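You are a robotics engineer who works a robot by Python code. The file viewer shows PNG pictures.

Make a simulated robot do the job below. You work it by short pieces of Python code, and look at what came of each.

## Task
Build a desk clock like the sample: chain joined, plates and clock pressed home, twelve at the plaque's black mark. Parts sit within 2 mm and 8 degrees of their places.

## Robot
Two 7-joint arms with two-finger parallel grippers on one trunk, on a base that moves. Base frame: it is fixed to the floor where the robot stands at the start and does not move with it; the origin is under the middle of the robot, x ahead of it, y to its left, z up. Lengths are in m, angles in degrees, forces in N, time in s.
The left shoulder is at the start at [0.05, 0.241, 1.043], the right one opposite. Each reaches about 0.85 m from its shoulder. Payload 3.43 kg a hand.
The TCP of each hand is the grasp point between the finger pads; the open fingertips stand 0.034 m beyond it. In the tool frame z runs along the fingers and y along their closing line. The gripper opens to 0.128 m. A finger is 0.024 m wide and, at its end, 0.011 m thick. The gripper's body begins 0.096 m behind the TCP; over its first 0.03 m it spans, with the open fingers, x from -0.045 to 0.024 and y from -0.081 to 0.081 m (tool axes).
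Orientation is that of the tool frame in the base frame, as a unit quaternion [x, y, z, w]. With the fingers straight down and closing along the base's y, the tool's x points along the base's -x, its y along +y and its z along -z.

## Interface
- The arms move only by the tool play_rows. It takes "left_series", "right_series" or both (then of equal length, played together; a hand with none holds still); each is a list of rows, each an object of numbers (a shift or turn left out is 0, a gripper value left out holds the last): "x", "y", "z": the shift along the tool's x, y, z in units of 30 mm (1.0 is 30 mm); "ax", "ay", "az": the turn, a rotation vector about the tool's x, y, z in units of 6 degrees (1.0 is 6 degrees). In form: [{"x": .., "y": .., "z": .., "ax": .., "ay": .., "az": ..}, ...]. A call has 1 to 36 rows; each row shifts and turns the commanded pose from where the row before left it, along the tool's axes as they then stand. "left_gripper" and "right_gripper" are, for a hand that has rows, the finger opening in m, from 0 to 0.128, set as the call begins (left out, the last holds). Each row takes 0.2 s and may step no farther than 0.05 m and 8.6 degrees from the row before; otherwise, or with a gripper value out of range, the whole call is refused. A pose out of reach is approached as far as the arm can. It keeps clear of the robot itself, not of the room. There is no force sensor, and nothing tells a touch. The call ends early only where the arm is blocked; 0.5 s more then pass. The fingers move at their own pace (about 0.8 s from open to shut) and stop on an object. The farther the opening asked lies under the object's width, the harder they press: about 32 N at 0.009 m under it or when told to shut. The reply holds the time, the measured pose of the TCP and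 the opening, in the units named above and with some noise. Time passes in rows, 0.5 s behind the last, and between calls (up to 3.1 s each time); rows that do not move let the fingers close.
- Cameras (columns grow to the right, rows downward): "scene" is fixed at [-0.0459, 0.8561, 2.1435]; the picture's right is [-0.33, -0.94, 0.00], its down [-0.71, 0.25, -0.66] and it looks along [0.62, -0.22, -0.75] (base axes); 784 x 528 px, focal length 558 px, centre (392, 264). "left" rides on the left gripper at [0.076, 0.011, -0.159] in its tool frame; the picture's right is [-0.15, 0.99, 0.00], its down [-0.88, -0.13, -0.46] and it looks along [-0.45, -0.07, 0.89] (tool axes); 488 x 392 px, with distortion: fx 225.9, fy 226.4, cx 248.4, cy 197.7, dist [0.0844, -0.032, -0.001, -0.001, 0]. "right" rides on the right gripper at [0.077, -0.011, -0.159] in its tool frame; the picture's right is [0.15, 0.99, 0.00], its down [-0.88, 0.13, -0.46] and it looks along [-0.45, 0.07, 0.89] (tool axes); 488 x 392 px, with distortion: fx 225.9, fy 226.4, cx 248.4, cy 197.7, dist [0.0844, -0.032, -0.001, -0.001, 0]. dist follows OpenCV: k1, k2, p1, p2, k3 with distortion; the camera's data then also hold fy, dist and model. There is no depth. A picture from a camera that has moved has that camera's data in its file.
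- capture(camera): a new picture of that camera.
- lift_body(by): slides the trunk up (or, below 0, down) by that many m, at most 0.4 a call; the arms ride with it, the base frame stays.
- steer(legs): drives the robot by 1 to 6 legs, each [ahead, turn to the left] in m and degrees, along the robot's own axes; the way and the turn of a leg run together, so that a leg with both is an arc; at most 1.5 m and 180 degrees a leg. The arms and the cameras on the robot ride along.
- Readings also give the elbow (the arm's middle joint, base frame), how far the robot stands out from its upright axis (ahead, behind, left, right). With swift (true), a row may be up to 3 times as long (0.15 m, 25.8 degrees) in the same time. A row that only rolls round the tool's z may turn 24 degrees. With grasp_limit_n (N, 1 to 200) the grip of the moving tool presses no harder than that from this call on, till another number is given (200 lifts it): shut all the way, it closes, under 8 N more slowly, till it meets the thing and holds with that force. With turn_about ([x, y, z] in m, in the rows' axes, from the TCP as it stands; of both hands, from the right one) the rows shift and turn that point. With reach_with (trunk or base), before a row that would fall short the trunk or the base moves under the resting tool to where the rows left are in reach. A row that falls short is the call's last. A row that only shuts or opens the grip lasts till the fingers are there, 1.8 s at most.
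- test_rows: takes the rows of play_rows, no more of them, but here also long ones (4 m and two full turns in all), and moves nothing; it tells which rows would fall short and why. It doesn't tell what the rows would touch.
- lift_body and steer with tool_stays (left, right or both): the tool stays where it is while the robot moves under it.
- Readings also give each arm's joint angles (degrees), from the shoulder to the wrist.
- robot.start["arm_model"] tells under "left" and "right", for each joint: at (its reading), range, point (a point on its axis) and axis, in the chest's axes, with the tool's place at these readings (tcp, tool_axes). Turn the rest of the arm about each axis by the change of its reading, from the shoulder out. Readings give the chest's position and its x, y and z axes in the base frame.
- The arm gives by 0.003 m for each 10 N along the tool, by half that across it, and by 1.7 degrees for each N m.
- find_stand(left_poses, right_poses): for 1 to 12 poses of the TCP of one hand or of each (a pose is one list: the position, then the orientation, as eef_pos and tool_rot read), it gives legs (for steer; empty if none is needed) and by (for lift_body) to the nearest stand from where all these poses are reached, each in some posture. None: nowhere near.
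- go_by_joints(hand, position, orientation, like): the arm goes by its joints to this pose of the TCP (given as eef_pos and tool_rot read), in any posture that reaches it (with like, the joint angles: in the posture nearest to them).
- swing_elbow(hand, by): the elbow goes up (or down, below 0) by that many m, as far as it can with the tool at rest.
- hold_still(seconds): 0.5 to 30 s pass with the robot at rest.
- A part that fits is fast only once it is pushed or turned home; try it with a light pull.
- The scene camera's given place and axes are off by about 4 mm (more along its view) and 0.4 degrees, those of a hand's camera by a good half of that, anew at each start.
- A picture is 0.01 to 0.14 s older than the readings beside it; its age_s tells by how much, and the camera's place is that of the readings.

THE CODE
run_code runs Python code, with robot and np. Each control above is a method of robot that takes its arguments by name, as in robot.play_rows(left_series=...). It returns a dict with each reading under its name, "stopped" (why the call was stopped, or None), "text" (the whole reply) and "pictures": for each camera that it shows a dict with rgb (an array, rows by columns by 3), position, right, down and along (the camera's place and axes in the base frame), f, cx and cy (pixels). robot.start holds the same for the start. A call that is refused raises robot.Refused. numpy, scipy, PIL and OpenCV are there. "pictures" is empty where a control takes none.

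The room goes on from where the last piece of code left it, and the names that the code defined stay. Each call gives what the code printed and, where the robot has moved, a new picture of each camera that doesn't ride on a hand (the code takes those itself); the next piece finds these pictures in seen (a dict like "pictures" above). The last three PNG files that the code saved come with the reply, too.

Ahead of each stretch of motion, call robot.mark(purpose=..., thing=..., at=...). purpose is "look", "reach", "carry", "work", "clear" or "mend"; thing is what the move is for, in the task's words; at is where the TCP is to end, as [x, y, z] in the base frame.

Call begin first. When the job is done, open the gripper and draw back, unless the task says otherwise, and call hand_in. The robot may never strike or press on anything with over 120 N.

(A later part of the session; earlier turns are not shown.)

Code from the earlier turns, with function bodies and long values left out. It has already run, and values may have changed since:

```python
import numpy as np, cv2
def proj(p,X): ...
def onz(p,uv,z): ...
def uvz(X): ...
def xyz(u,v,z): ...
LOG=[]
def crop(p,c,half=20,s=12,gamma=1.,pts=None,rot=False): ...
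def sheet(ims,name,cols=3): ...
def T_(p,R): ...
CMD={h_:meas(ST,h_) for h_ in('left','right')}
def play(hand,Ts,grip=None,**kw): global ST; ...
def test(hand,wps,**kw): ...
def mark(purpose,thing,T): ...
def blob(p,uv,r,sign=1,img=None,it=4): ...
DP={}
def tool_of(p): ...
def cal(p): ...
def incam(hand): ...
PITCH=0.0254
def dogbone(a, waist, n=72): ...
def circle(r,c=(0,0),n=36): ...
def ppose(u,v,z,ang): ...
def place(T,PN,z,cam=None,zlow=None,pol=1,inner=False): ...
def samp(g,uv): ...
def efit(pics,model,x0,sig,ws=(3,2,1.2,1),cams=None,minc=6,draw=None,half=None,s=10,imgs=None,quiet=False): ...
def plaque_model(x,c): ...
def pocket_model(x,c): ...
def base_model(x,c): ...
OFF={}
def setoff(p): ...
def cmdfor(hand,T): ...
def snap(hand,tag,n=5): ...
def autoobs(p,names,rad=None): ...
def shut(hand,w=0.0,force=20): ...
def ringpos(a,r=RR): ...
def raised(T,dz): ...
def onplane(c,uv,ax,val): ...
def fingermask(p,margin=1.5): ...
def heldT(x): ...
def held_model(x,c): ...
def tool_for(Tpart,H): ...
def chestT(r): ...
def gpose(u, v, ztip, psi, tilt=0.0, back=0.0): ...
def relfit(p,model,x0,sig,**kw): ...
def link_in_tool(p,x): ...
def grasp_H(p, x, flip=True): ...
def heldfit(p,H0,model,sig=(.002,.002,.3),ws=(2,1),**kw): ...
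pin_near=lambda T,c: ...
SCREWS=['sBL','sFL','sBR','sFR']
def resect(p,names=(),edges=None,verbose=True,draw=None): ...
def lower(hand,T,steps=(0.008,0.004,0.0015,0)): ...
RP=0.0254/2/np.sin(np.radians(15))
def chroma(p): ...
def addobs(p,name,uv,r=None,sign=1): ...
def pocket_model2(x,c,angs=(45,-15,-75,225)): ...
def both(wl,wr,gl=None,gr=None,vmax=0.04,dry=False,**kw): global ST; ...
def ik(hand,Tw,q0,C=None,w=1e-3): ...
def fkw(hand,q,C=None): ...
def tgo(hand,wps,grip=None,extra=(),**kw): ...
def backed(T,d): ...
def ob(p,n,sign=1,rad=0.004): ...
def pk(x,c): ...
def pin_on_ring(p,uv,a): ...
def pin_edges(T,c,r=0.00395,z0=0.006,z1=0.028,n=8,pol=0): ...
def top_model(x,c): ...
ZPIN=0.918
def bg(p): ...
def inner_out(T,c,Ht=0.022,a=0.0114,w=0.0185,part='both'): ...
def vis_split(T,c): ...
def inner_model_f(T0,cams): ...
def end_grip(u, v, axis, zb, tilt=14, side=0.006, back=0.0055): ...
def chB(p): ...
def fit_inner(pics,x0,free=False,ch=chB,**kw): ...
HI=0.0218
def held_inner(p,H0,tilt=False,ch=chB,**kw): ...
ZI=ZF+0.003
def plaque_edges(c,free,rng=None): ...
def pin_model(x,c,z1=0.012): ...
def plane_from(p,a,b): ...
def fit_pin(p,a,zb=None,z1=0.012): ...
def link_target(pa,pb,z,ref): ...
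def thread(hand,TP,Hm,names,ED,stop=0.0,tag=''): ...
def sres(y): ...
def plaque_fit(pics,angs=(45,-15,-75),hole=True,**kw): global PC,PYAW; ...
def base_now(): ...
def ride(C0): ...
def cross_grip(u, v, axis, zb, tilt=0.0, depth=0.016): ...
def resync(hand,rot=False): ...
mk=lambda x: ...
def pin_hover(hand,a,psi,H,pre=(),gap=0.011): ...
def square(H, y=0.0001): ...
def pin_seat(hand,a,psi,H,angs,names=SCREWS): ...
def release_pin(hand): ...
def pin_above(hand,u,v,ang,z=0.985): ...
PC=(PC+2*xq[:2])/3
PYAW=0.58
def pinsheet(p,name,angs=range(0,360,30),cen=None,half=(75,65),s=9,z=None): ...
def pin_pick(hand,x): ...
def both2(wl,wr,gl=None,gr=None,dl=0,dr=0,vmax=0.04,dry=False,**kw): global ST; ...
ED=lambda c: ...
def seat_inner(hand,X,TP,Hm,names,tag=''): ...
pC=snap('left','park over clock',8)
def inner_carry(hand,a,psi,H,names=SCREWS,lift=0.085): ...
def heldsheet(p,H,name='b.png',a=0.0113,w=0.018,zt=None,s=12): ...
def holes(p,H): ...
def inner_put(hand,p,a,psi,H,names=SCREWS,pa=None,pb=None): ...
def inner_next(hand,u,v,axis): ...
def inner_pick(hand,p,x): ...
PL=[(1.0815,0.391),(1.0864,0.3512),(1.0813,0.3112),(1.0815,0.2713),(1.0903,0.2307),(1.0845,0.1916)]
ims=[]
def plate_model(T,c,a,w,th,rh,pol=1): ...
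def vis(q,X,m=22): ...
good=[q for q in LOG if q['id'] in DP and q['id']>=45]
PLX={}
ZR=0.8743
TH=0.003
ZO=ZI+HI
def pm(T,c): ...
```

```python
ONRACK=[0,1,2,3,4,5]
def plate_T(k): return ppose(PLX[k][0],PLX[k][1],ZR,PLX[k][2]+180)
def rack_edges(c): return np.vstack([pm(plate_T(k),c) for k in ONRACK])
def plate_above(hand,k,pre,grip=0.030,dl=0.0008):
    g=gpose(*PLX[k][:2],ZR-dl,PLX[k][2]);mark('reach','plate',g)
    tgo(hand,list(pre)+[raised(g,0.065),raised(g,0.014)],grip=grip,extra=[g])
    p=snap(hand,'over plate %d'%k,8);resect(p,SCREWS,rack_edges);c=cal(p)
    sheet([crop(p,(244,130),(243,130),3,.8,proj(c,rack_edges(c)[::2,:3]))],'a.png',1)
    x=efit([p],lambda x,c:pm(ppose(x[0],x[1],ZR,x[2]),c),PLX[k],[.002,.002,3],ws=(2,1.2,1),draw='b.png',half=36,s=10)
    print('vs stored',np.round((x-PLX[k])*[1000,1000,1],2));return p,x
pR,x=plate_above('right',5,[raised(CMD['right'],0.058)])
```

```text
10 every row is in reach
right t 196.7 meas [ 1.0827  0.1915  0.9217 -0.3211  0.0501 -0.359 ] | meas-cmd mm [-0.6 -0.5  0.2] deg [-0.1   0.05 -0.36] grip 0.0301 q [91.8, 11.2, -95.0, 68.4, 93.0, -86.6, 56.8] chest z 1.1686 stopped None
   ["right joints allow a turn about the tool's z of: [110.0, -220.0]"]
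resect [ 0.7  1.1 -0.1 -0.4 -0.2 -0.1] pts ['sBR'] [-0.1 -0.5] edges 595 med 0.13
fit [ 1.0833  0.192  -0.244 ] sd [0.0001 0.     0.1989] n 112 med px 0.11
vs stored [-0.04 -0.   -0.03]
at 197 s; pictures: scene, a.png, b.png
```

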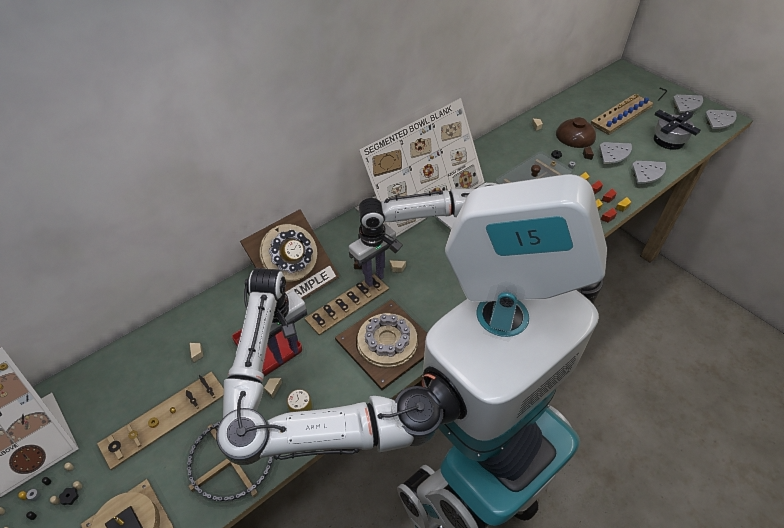

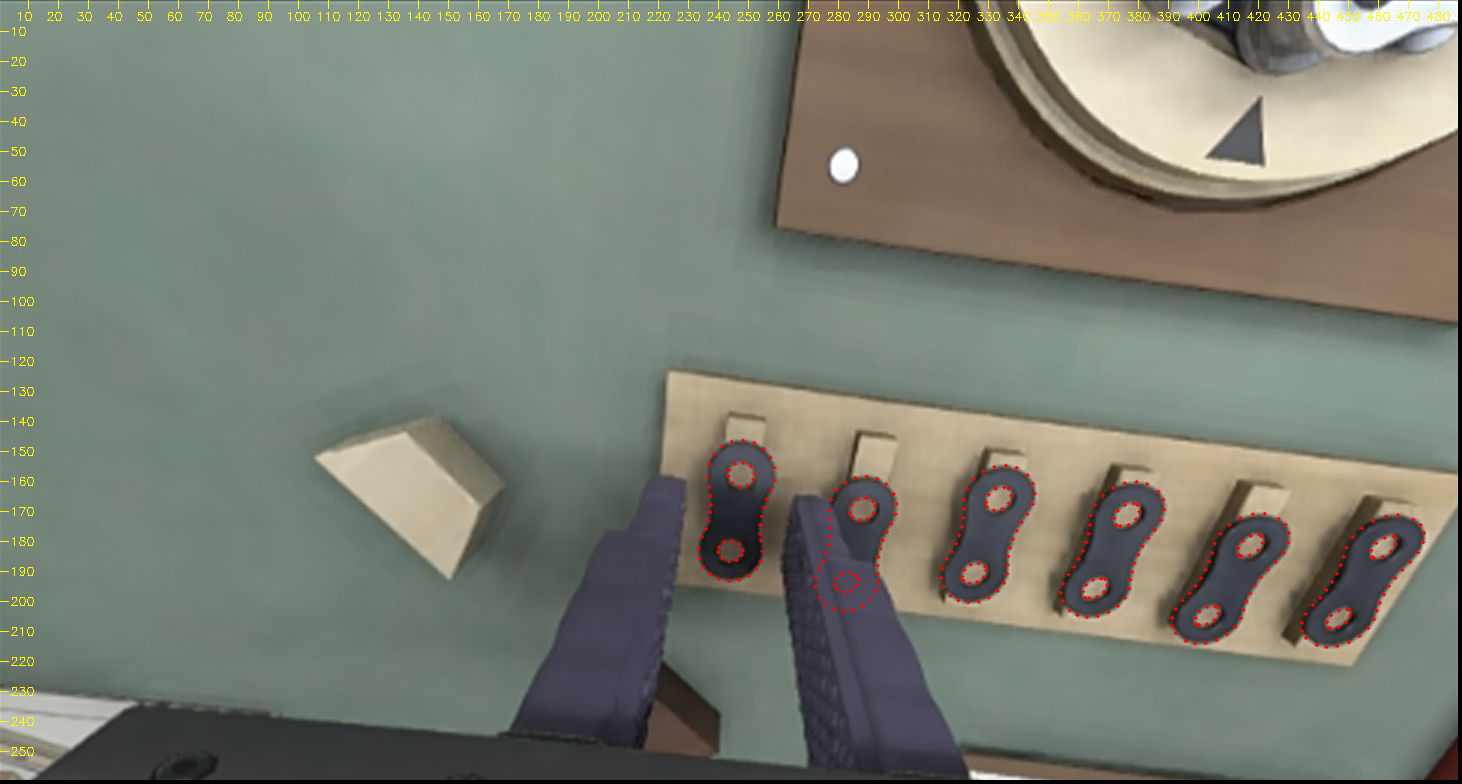

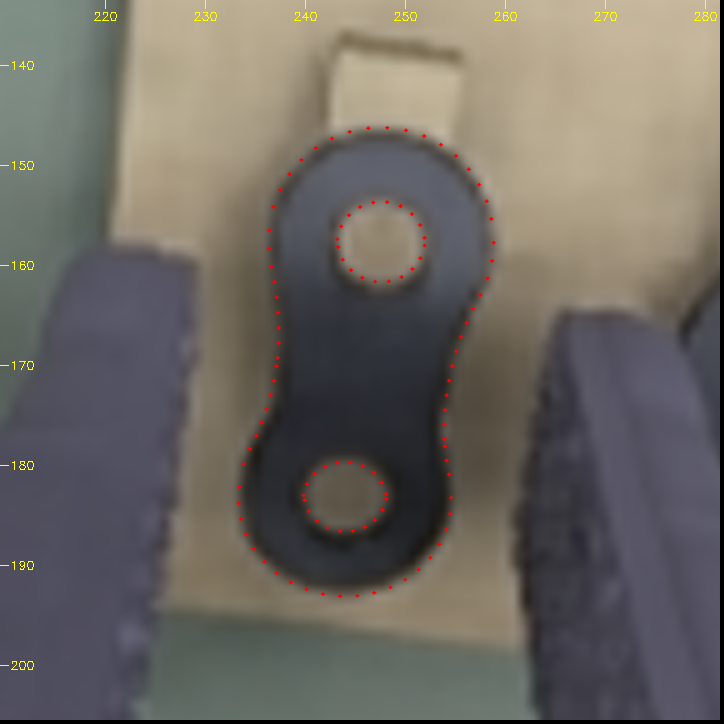

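```python
def fingerpts(w):
    P_=[]
    for s in(-1,1):
        for y in np.linspace(0,0.011,6): P_.append([0.012,s*(w/2+y),0.034])
        for x_ in np.linspace(-0.012,0.012,7): P_.append([x_,s*w/2,0.034])
        for z in np.linspace(0,0.034,9): P_.append([0.012,s*w/2,z]);P_.append([-0.012,s*w/2,z])
    return np.array(P_)
ims=[]
for q,w in [(pR,0.030),(pC,0.032)]:
    ims.append(crop(q,(247,180),(42,30),16,.6,proj(incam(q['hand']),fingerpts(w))))
sheet(ims,'a.png',1)
```

```text
at 197 s; pictures: a.png
```

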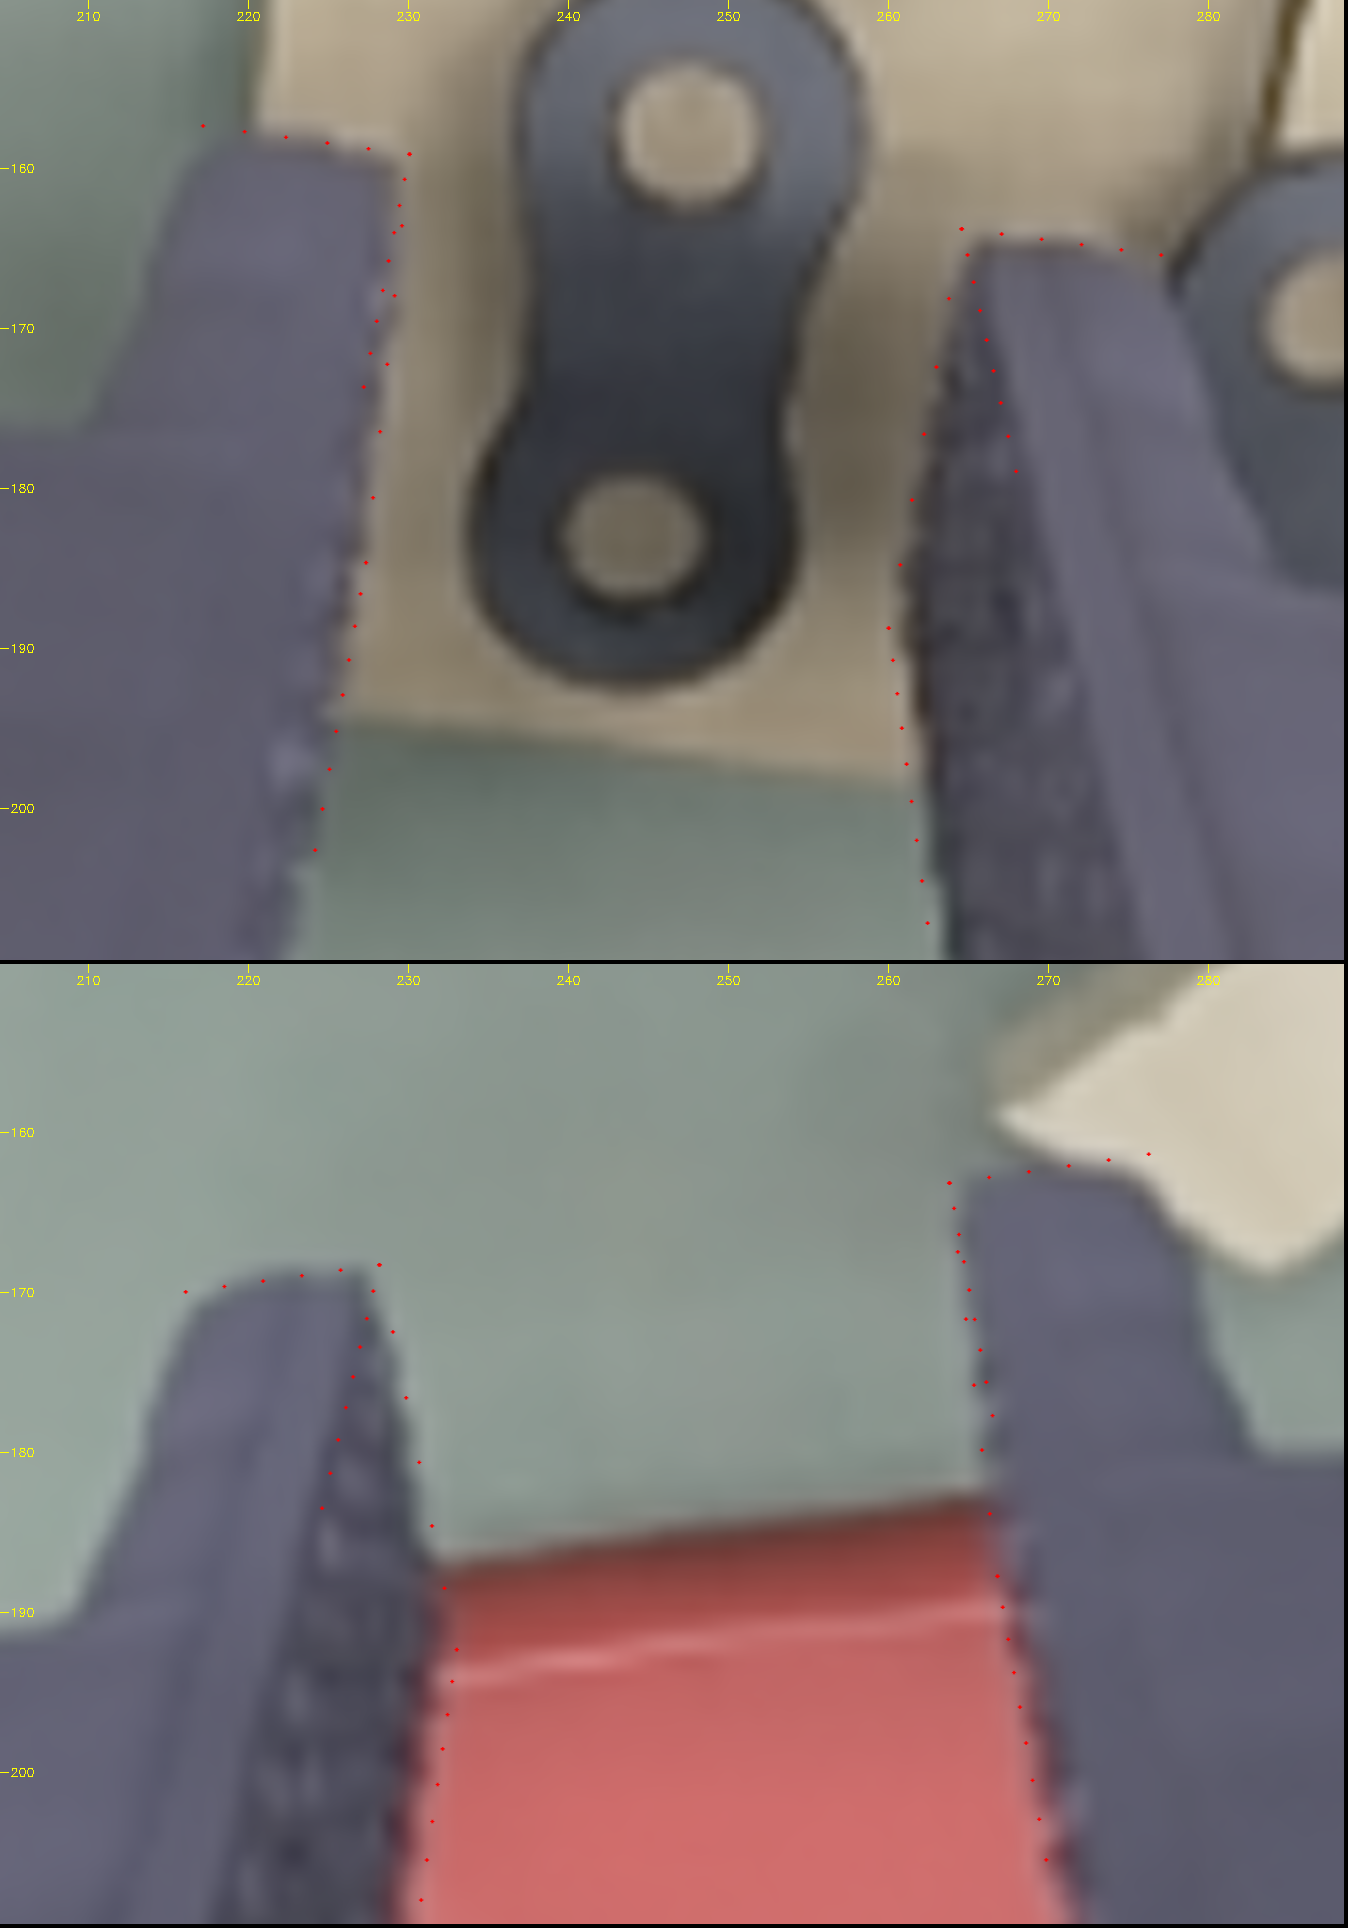

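```python
def plate_down(hand,p,k,dl):
    setoff(p);g=cmdfor(hand,gpose(*PLX[k][:2],ZR-dl,PLX[k][2]));mark('reach','plate',g)
    play(hand,[raised(g,d) for d in (0.009,0.004,0.001,0)])
    p=snap(hand,'around plate %d'%k,8);resect(p,SCREWS,rack_edges)
    H=np.linalg.inv(tool_of(p))@plate_T(k);print(np.round(H,4),'tips under the plate by %.2f mm'%((0.034-H[2,3])*1000));return p,H
p,H0=plate_down('right',pR,5,0.0006)
c=cal(p);sheet([crop(p,(247,175),(42,36),14,.7,proj(c,rack_edges(c)[:,:3]))],'a.png',1)
```

```text
off [-1.31  0.08  0.49] [-0.49 -0.16 -0.16]
right t 197.7 meas [ 1.0839  0.1921  0.9084 -0.2087  0.0629  0.338 ] | meas-cmd mm [-0.7  0.2  1.2] deg [-0.15  0.23 -0.15] grip 0.0301 q [90.2, 11.5, -95.2, 68.1, 92.2, -85.0, 56.4] chest z 1.1686 stopped None
   ["right joints allow a turn about the tool's z of: [120.0, -220.0]"]
resect [ 0.4  0.3  2.6  0.9 -0.2  1.5] pts ['sBR'] [-0.1 -0.6] edges 584 med 0.14
[[ 1.     -0.0029 -0.0032 -0.    ]
 [-0.0029 -1.      0.0038  0.    ]
 [-0.0032 -0.0038 -1.      0.0337]
 [ 0.      0.      0.      1.    ]] tips under the plate by 0.29 mm
at 198 s; pictures: scene, a.png
```

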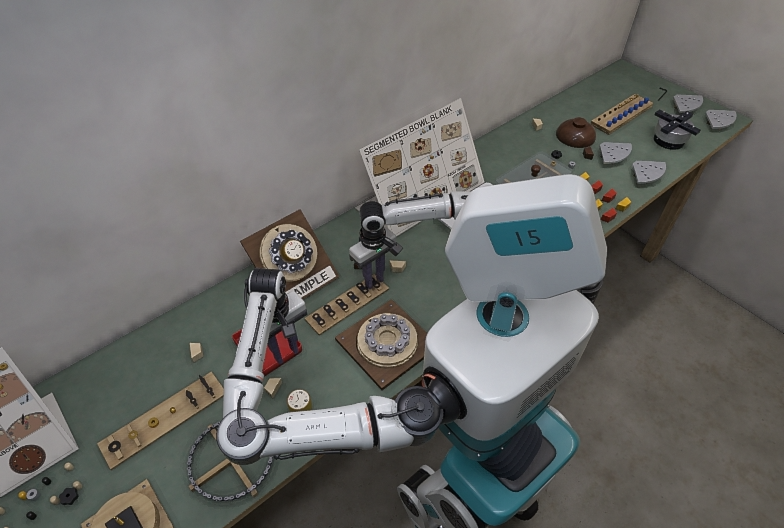

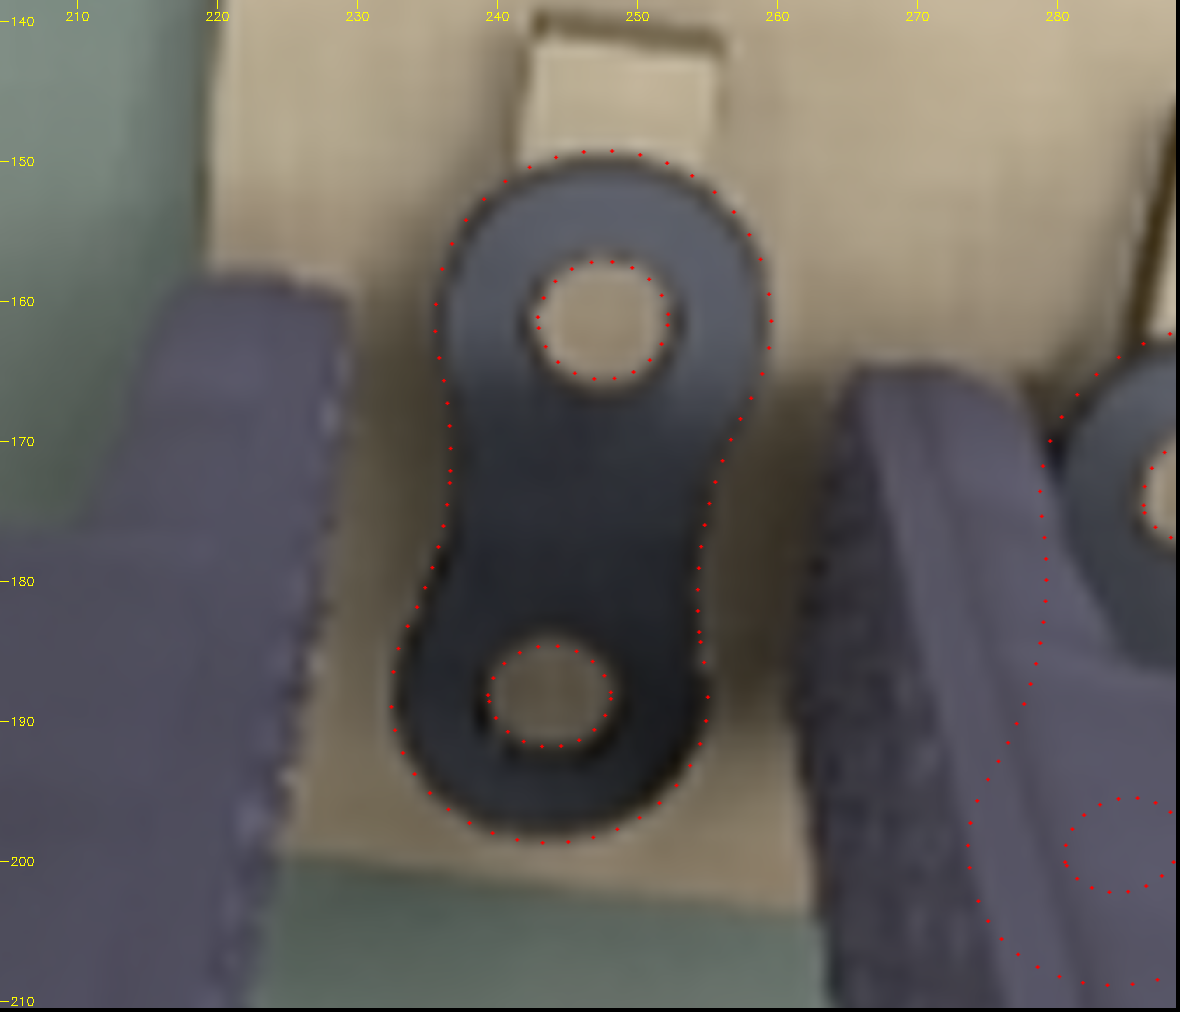

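```python
def pm_held(T,c):
    E=pm(T,c);loc=(E[:,:3]-T[:3,3])@T[:3,:3];r=np.minimum(np.hypot(loc[:,0]-PITCH/2,loc[:,1]),np.hypot(loc[:,0]+PITCH/2,loc[:,1]))
    return E[(r<0.006)|(np.abs(loc[:,0])>0.0165)]
def platesheet(p,H,name='a.png',s=12):
    c=incam(p['hand']);sheet([crop(p,(246,175),(26,34),s,.6),crop(p,(246,175),(26,34),s,.6,proj(c,pm(H,c)[:,:3]))],name,2)
shut('right',0,30)
p=snap('right','gripped plate',8);ONRACK.remove(5);resect(p,SCREWS,rack_edges);print('tool z',uvz(tool_of(p)[:3,3]))
HP=heldfit(p,H0,pm_held,sig=(.002,.002,1),minc=3);print(np.round(HP,4));platesheet(p,HP)
```

```text
right t 198.5 meas [ 1.084   0.1922  0.9084  0.1508 -0.0486  0.3593] | meas-cmd mm [-0.7  0.3  1.2] deg [ 0.2   0.12 -0.13] grip 0.02 q [90.2, 11.4, -95.2, 68.1, 92.1, -85.0, 55.9] chest z 1.1686 stopped None
   ["right joints allow a turn about the tool's z of: [120.0, -220.0]"]
resect [ 0.8  1.2  2.   0.8 -0.3 -0.3] pts ['sBR'] [-0.2 -0.4] edges 486 med 0.13
tool z [1.0831 0.1919 0.9082]
fit [ 0.      0.0001 -0.4689] sd [0.0001 0.0001 0.2535] n 67 med px 0.11
[[ 1.      0.0053 -0.0032 -0.    ]
 [ 0.0053 -1.      0.0038 -0.    ]
 [-0.0032 -0.0038 -1.      0.0337]
 [ 0.      0.      0.      1.    ]]
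at 199 s; pictures: scene, a.png
```

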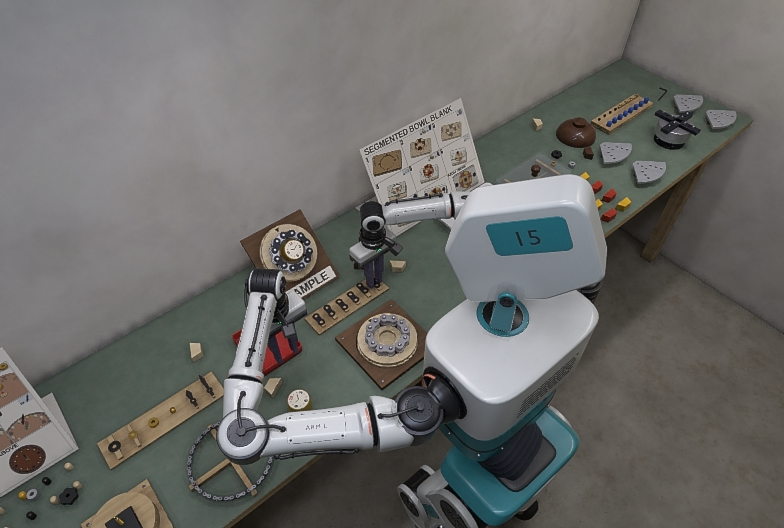

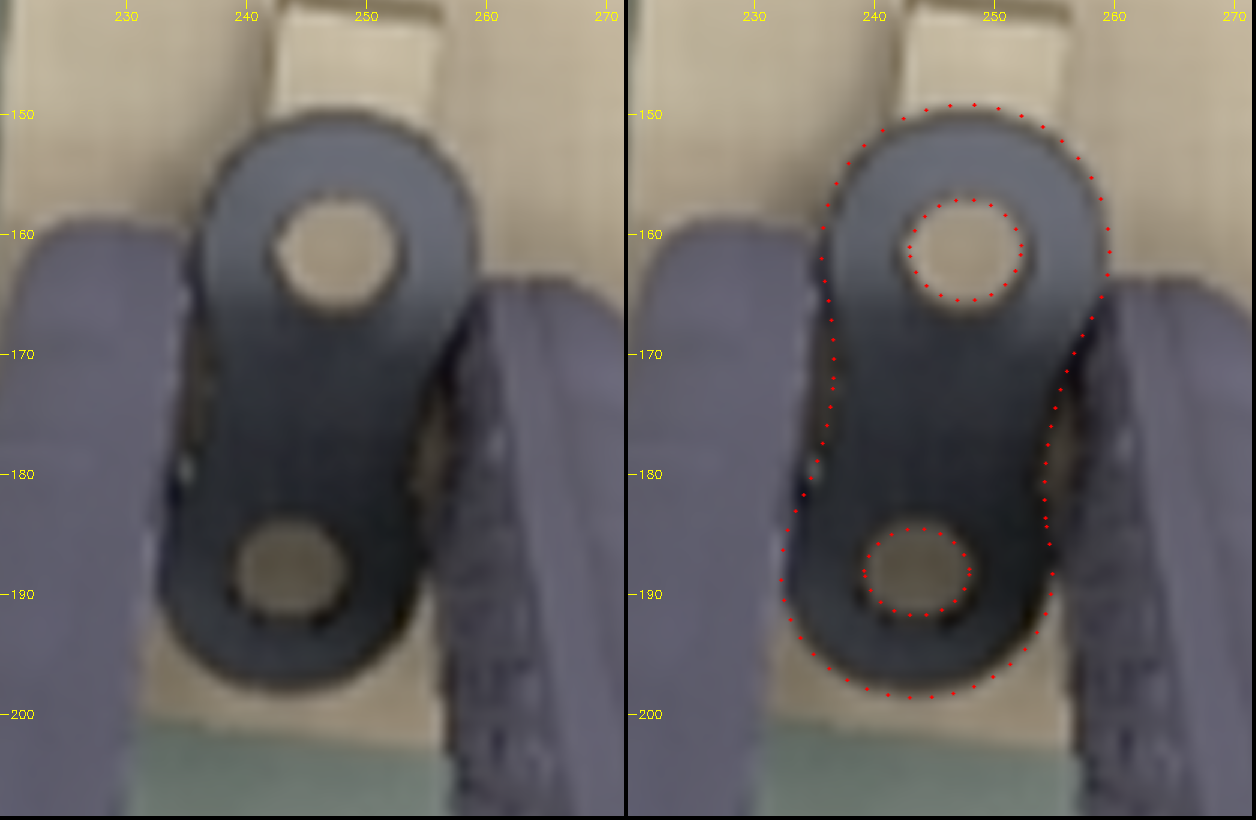

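```python
HP=T_([0,0,0.0338],np.diag([1.,-1,-1]))
tg=tool_for(ppose(*ringpos(-75),ZO,15+PYAW+180),HP);mark('carry','plate',tg)
play('right',[raised(CMD['right'],d) for d in (0.003,0.010,0.018)])
p=snap('right','lifted plate',8)
H2=heldfit(p,HP,pm_held,sig=(.002,.002,1),minc=3);platesheet(p,HP)
```

```text
right t 199.5 meas [ 1.0842  0.1908  0.9269  0.1508 -0.0486  0.3593] | meas-cmd mm [-0.5 -1.1  1.7] deg [ 0.2   0.12 -0.13] grip 0.02 q [92.7, 11.4, -95.4, 68.1, 94.4, -86.1, 55.7] chest z 1.1686 stopped None
   ["right joints allow a turn about the tool's z of: [120.0, -220.0]"]
fit [-0.0001  0.     -0.2914] sd [0.0001 0.0001 0.3211] n 67 med px 0.17
at 200 s; pictures: scene, a.png
```

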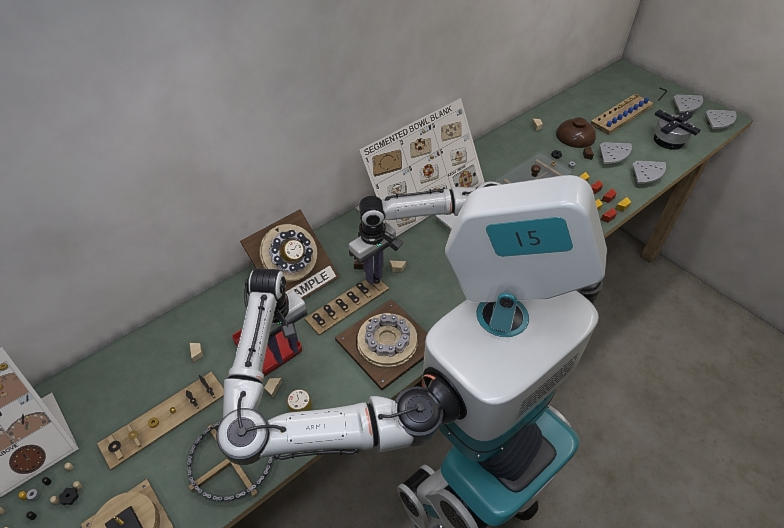

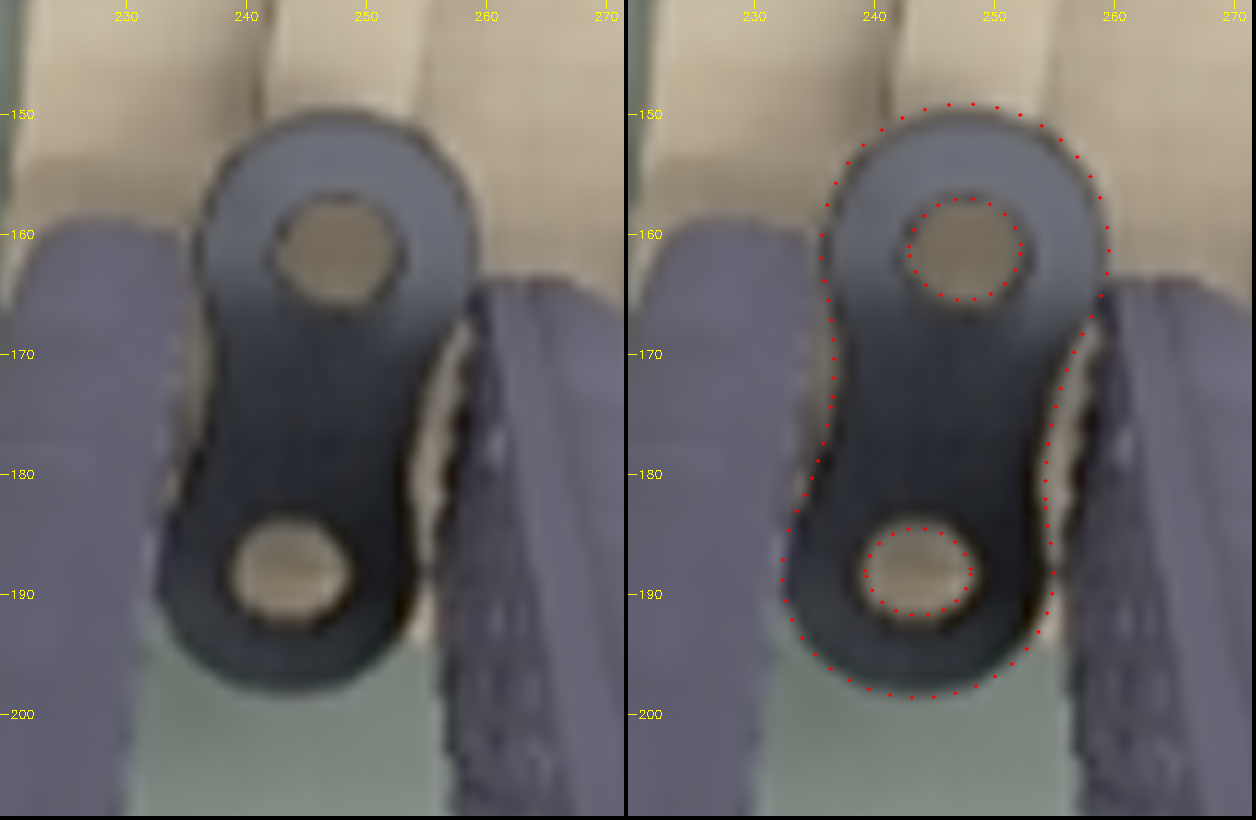

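```python
def pinpts(angs=range(0,360,30)): return np.vstack([place(ppose(*ringpos(a_,RP),ZPIN,0),circle(.003,n=12),0)[:,:3] for a_ in angs])
def plate_carry(hand,a,psi,H,names=SCREWS):
    tg=tool_for(ppose(*ringpos(a),ZO,psi+PYAW+180),H);mark('carry','plate',tg);h=ZPIN+0.004-ZO
    up=CMD[hand].copy();up[2,3]=tg[2,3]+0.028
    tgo(hand,[up,raised(tg,h+0.026),raised(tg,h)],extra=[raised(tg,-0.012)],vmax=0.03)
    p=snap(hand,'hover plate %d'%a,8);resect(p,names,ED);c=cal(p)
    sheet([crop(p,proj(c,xyz(*PC,0.9))[0],(135,125),5,.8,proj(c,np.vstack([pinpts(),ED(c)[:,:3]])))],'a.png',1)
    platesheet(p,H,'b.png');return p
p=plate_carry('right',-75,15,HP)
```

```text
11 every row is in reach
right t 201.9 meas [ 0.9169  0.2441  0.9553 15.5337  0.0363 -0.2536] | meas-cmd mm [-1.2 -1.3 -0.5] deg [-0.05  0.04 -0.25] grip 0.02 q [97.4, 12.9, -93.1, 103.6, 96.6, -87.1, 74.2] chest z 1.1685 stopped None
   ["right joints allow a turn about the tool's z of: [100.0, -240.0]"]
resect [-0.2  1.3  0.2  0.3  0.  -0.2] pts ['sBL', 'sFL', 'sBR', 'sFR'] [-0.1  0.3  0.1  0.3 -0.   0.2 -0.3  0.3] edges 131 med 0.15
at 202 s; pictures: scene, a.png, b.png
```

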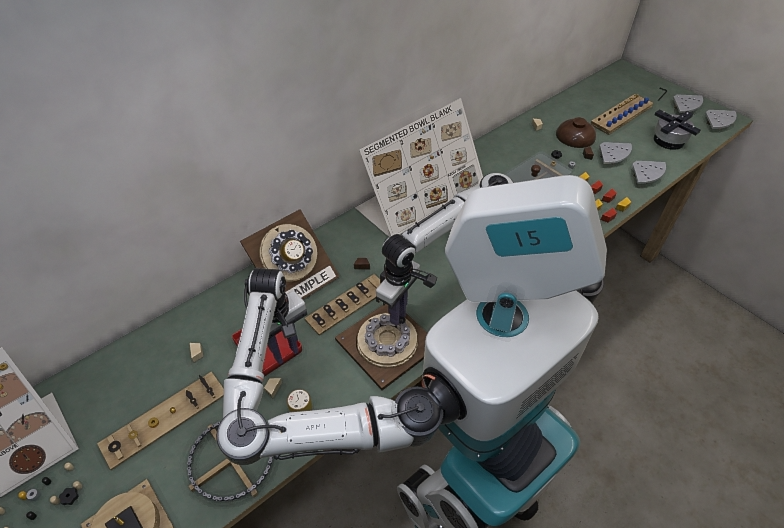

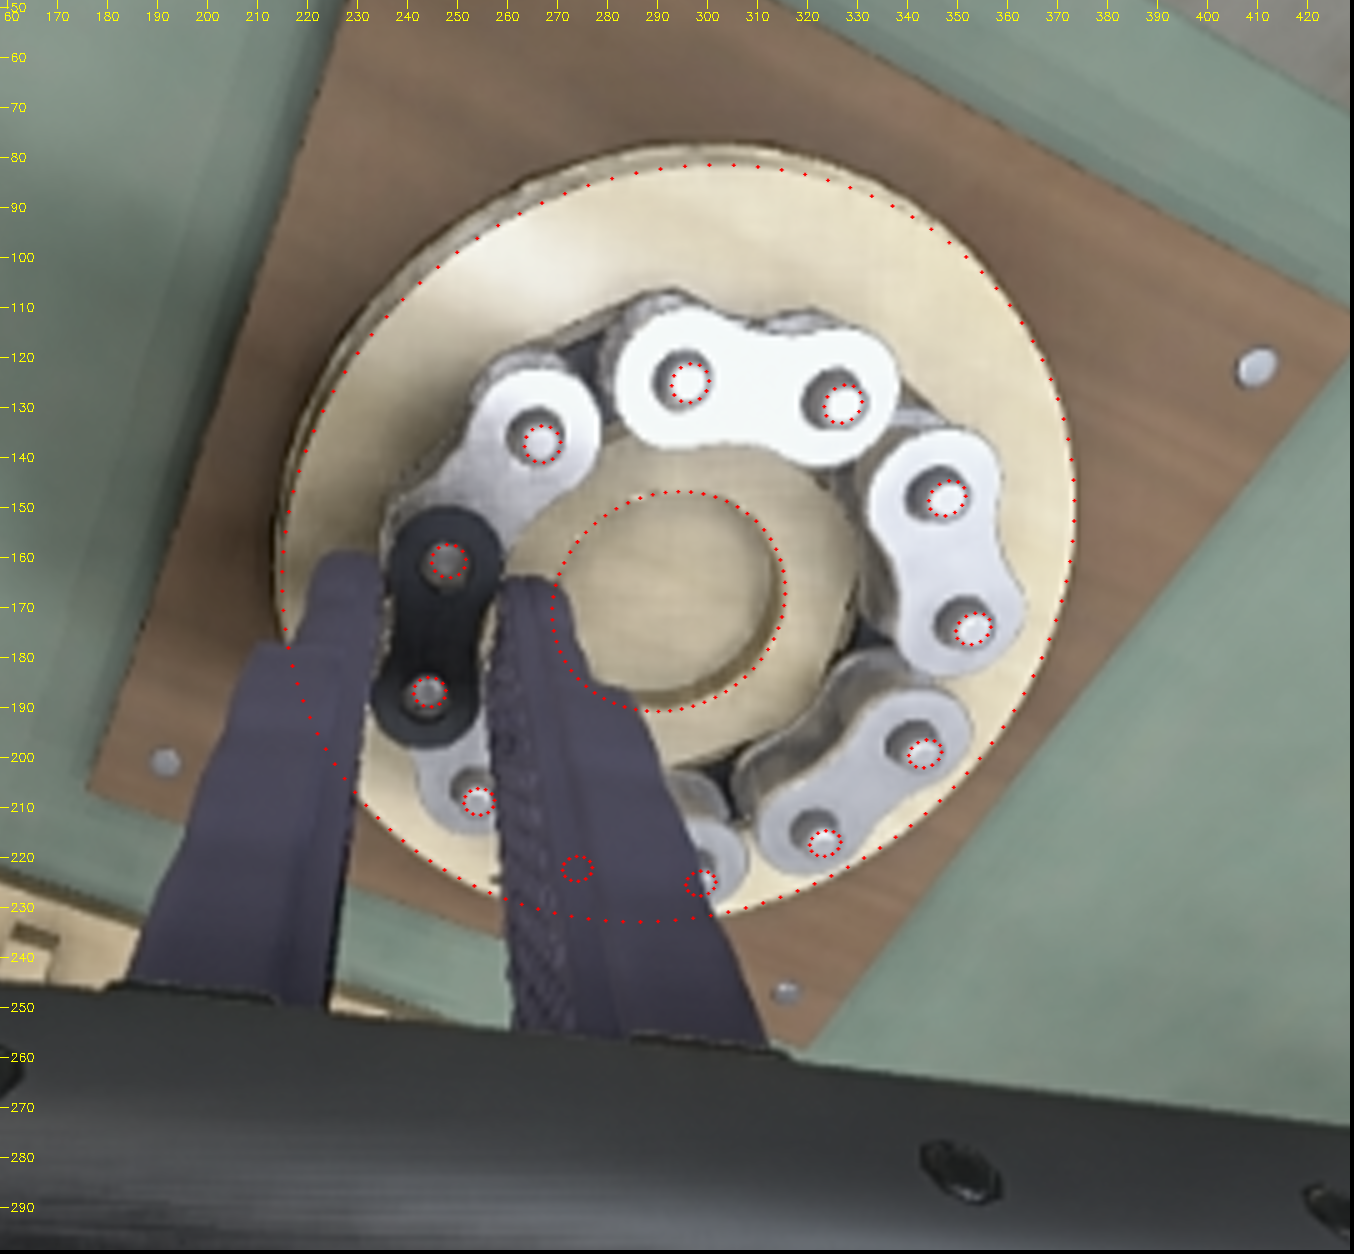

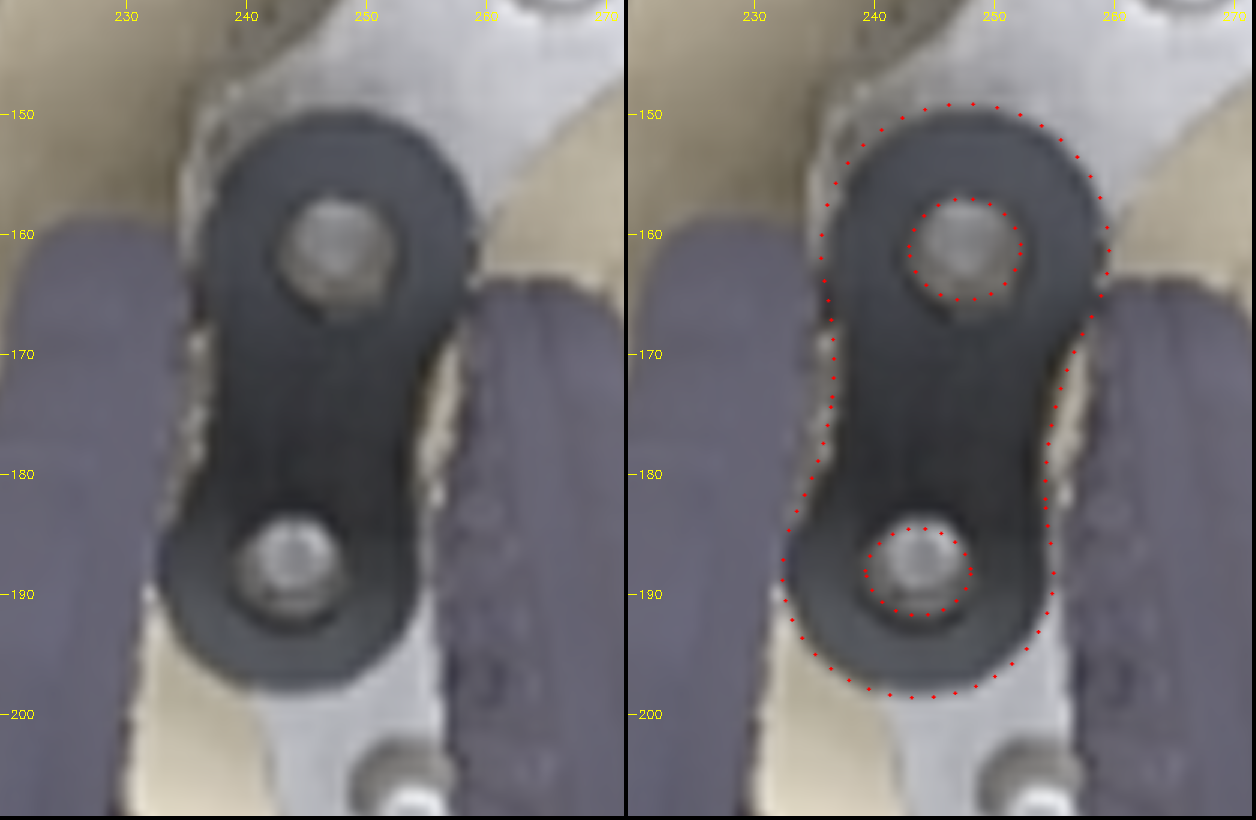

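```python
def plate_state(hand,H,tag,names=SCREWS,name='a.png'):
    p=snap(hand,tag,8);resect(p,names,ED);X=uvz((tool_of(p)@H)[:3,3]);t,w=OFF[hand]
    lag=uvz(tool_of(p)[:3,3]-CMD[hand][:3,3]-t)*1000
    print('plate at',np.round(X,4),'over seat %.2f mm'%((X[2]-ZO)*1000),'lag mm',np.round(lag,2))
    c=cal(p);ci=incam(hand);sheet([crop(p,(246,175),(26,34),12,.6),crop(p,(246,175),(26,34),12,.6,np.vstack([proj(ci,pm(H,ci)[:,:3]),proj(c,pinpts())]))],name,2)
    return p,X
setoff(p)
TP=ppose(*ringpos(-75),ZO,15+PYAW+180);C=cmdfor('right',tool_for(TP,HP));mark('carry','plate',C)
play('right',[raised(C,d) for d in (0.0082,0.0065,0.0045,0.002,-0.001)])
p1,X=plate_state('right',HP,'plate on pins')
```

```text
off [-0.97 -0.95 -0.01] [-0.21 -0.12 -0.05]
right t 203.1 meas [ 0.9188  0.2463  0.9536 15.425   0.0366 -0.2536] | meas-cmd mm [-0.3 -0.1  8.4] deg [-0.21  0.09 -0.49] grip 0.02 q [96.9, 12.6, -93.4, 103.0, 96.1, -86.9, 74.0] chest z 1.1685 stopped None
   ["right joints allow a turn about the tool's z of: [100.0, -240.0]"]
resect [ 1.   0.3  2.7  1.3  0.2 -0. ] pts ['sBL', 'sFL', 'sBR', 'sFR'] [-0.2  0.3  0.2  0.3 -0.1  0.1 -0.3  0.2] edges 127 med 0.20
plate at [0.9186 0.2458 0.9183] over seat 5.89 mm lag mm [0.33 0.48 6.89]
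at 203 s; pictures: scene, a.png
```

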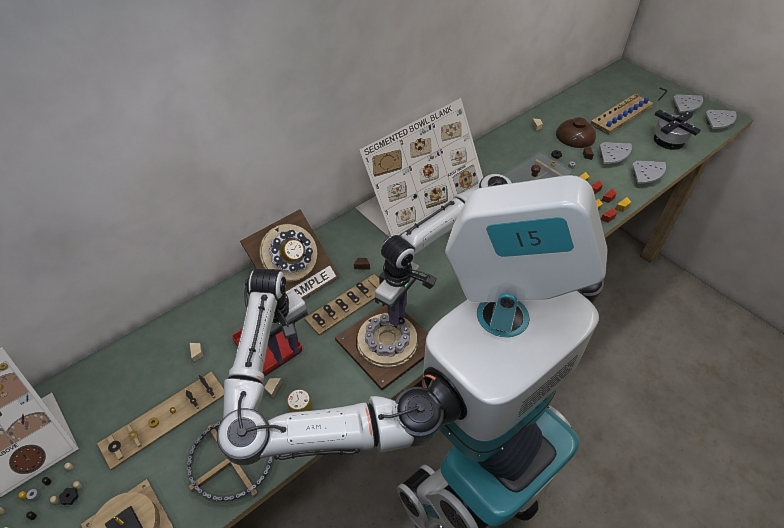

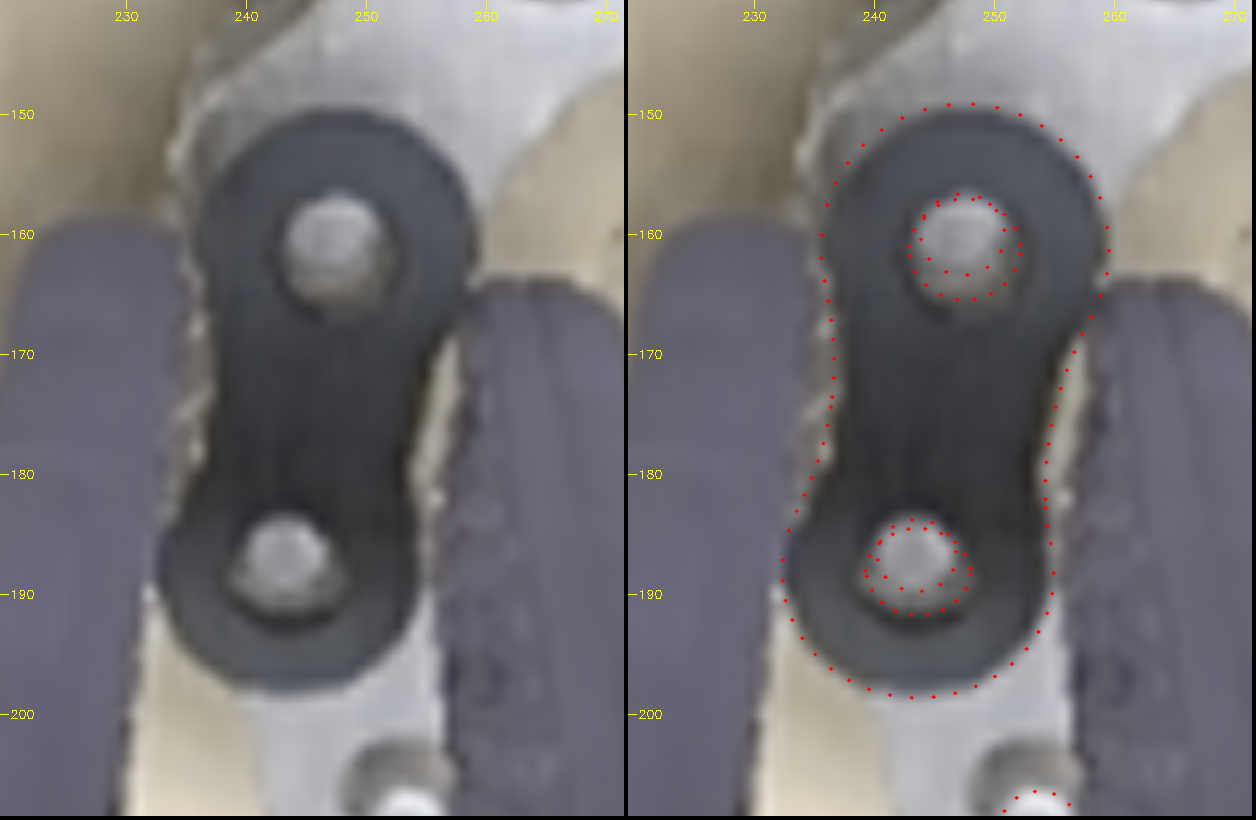

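```python
def pinoffs(p,angs,z=ZPIN,r=3.0):
    c=cal(p);o={}
    for a in angs:
        X=xyz(*ringpos(a,RP),z);uv=proj(c,X)[0];b=blob(p,uv,r,1)
        if b is not None: o[a]=np.round((uvz(onz(c,b,z))[:2]-ringpos(a,RP))*1000,2)
    return o
for q in (p,p1): print(pinoffs(q,[-90,-60,-30,-120,90,120,60]))
ims=[]
for q in (p,p1):
    for cen in((247,161),(243,188)):
        im=crop(q,cen,10,32,1.);im=cv2.normalize(im,None,0,255,cv2.NORM_MINMAX);ims.append(im)
sheet(ims,'a.png',2)
```

```text
{-90: array([ 0.07, -0.67]), -60: array([ 0.17, -0.39]), -30: array([-1.19, -0.22]), 90: array([-0.57, -1.17]), 120: array([-0.23,  0.01]), 60: array([-1.14, -1.2 ])}
{-90: array([-0.1 ,  0.01]), -60: array([ 0.39, -0.1 ]), -30: array([-0.86,  0.17]), -120: array([-0.54,  0.19]), 90: array([-0.64, -1.17]), 120: array([-0.16, -0.19]), 60: array([-0.97, -1.13])}
at 203 s; pictures: a.png
```

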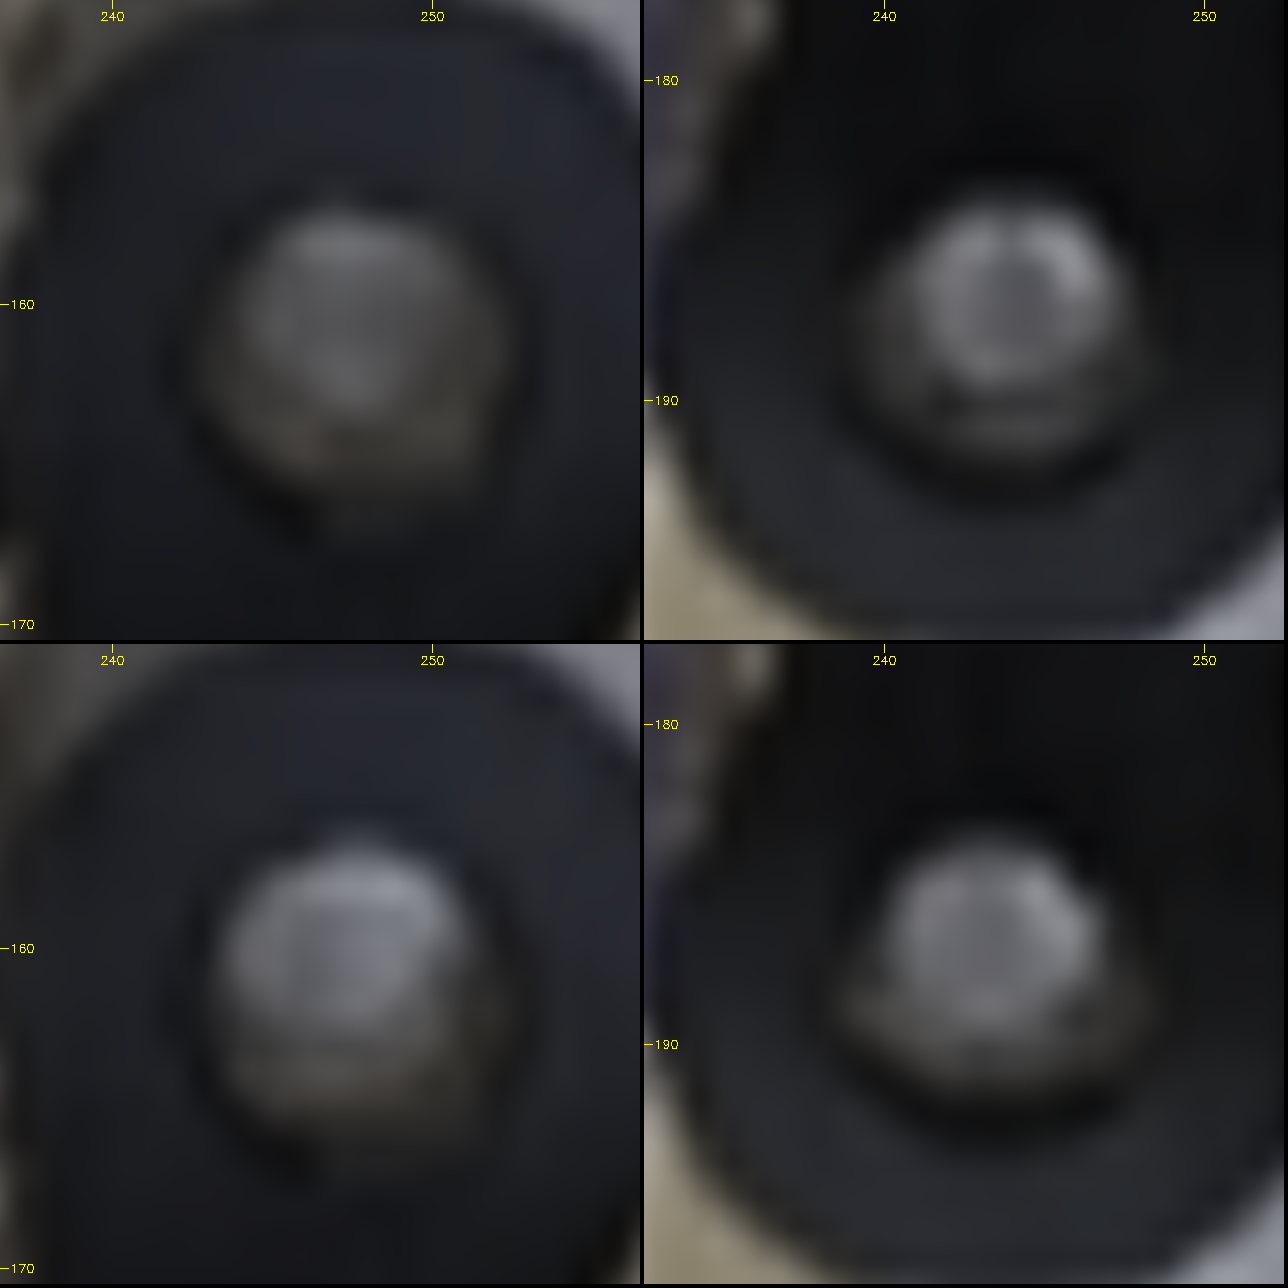

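```python
ims=[]
def prof(a):
    return ppose(*ringpos(a,RP),0,0)
for i,a in [(76,-60),(76,-90),(76,30),(90,-120),(71,-90),(77,30)]:
    q=LOG[i];c=cal(q);T=prof(a);uv=proj(c,xyz(*ringpos(a,RP),0.913))[0]
    d=T[:3,3]+[0,0,.918]-c['position'];print(i,a,np.degrees(np.arccos(-d[2]/np.linalg.norm(d))).round(),np.linalg.norm(d).round(3))
    pts=place(T,circle(.00395,n=16),ZPIN)[:,:3]
    ims.append(crop(q,uv,13,18,.8,proj(c,pts)))
sheet(ims,'a.png',3)
```

```text
76 -60 52.0 0.235
76 -90 50.0 0.226
76 30 48.0 0.216
90 -120 31.0 0.191
71 -90 37.0 0.214
77 30 70.0 0.38
at 203 s; pictures: a.png
```

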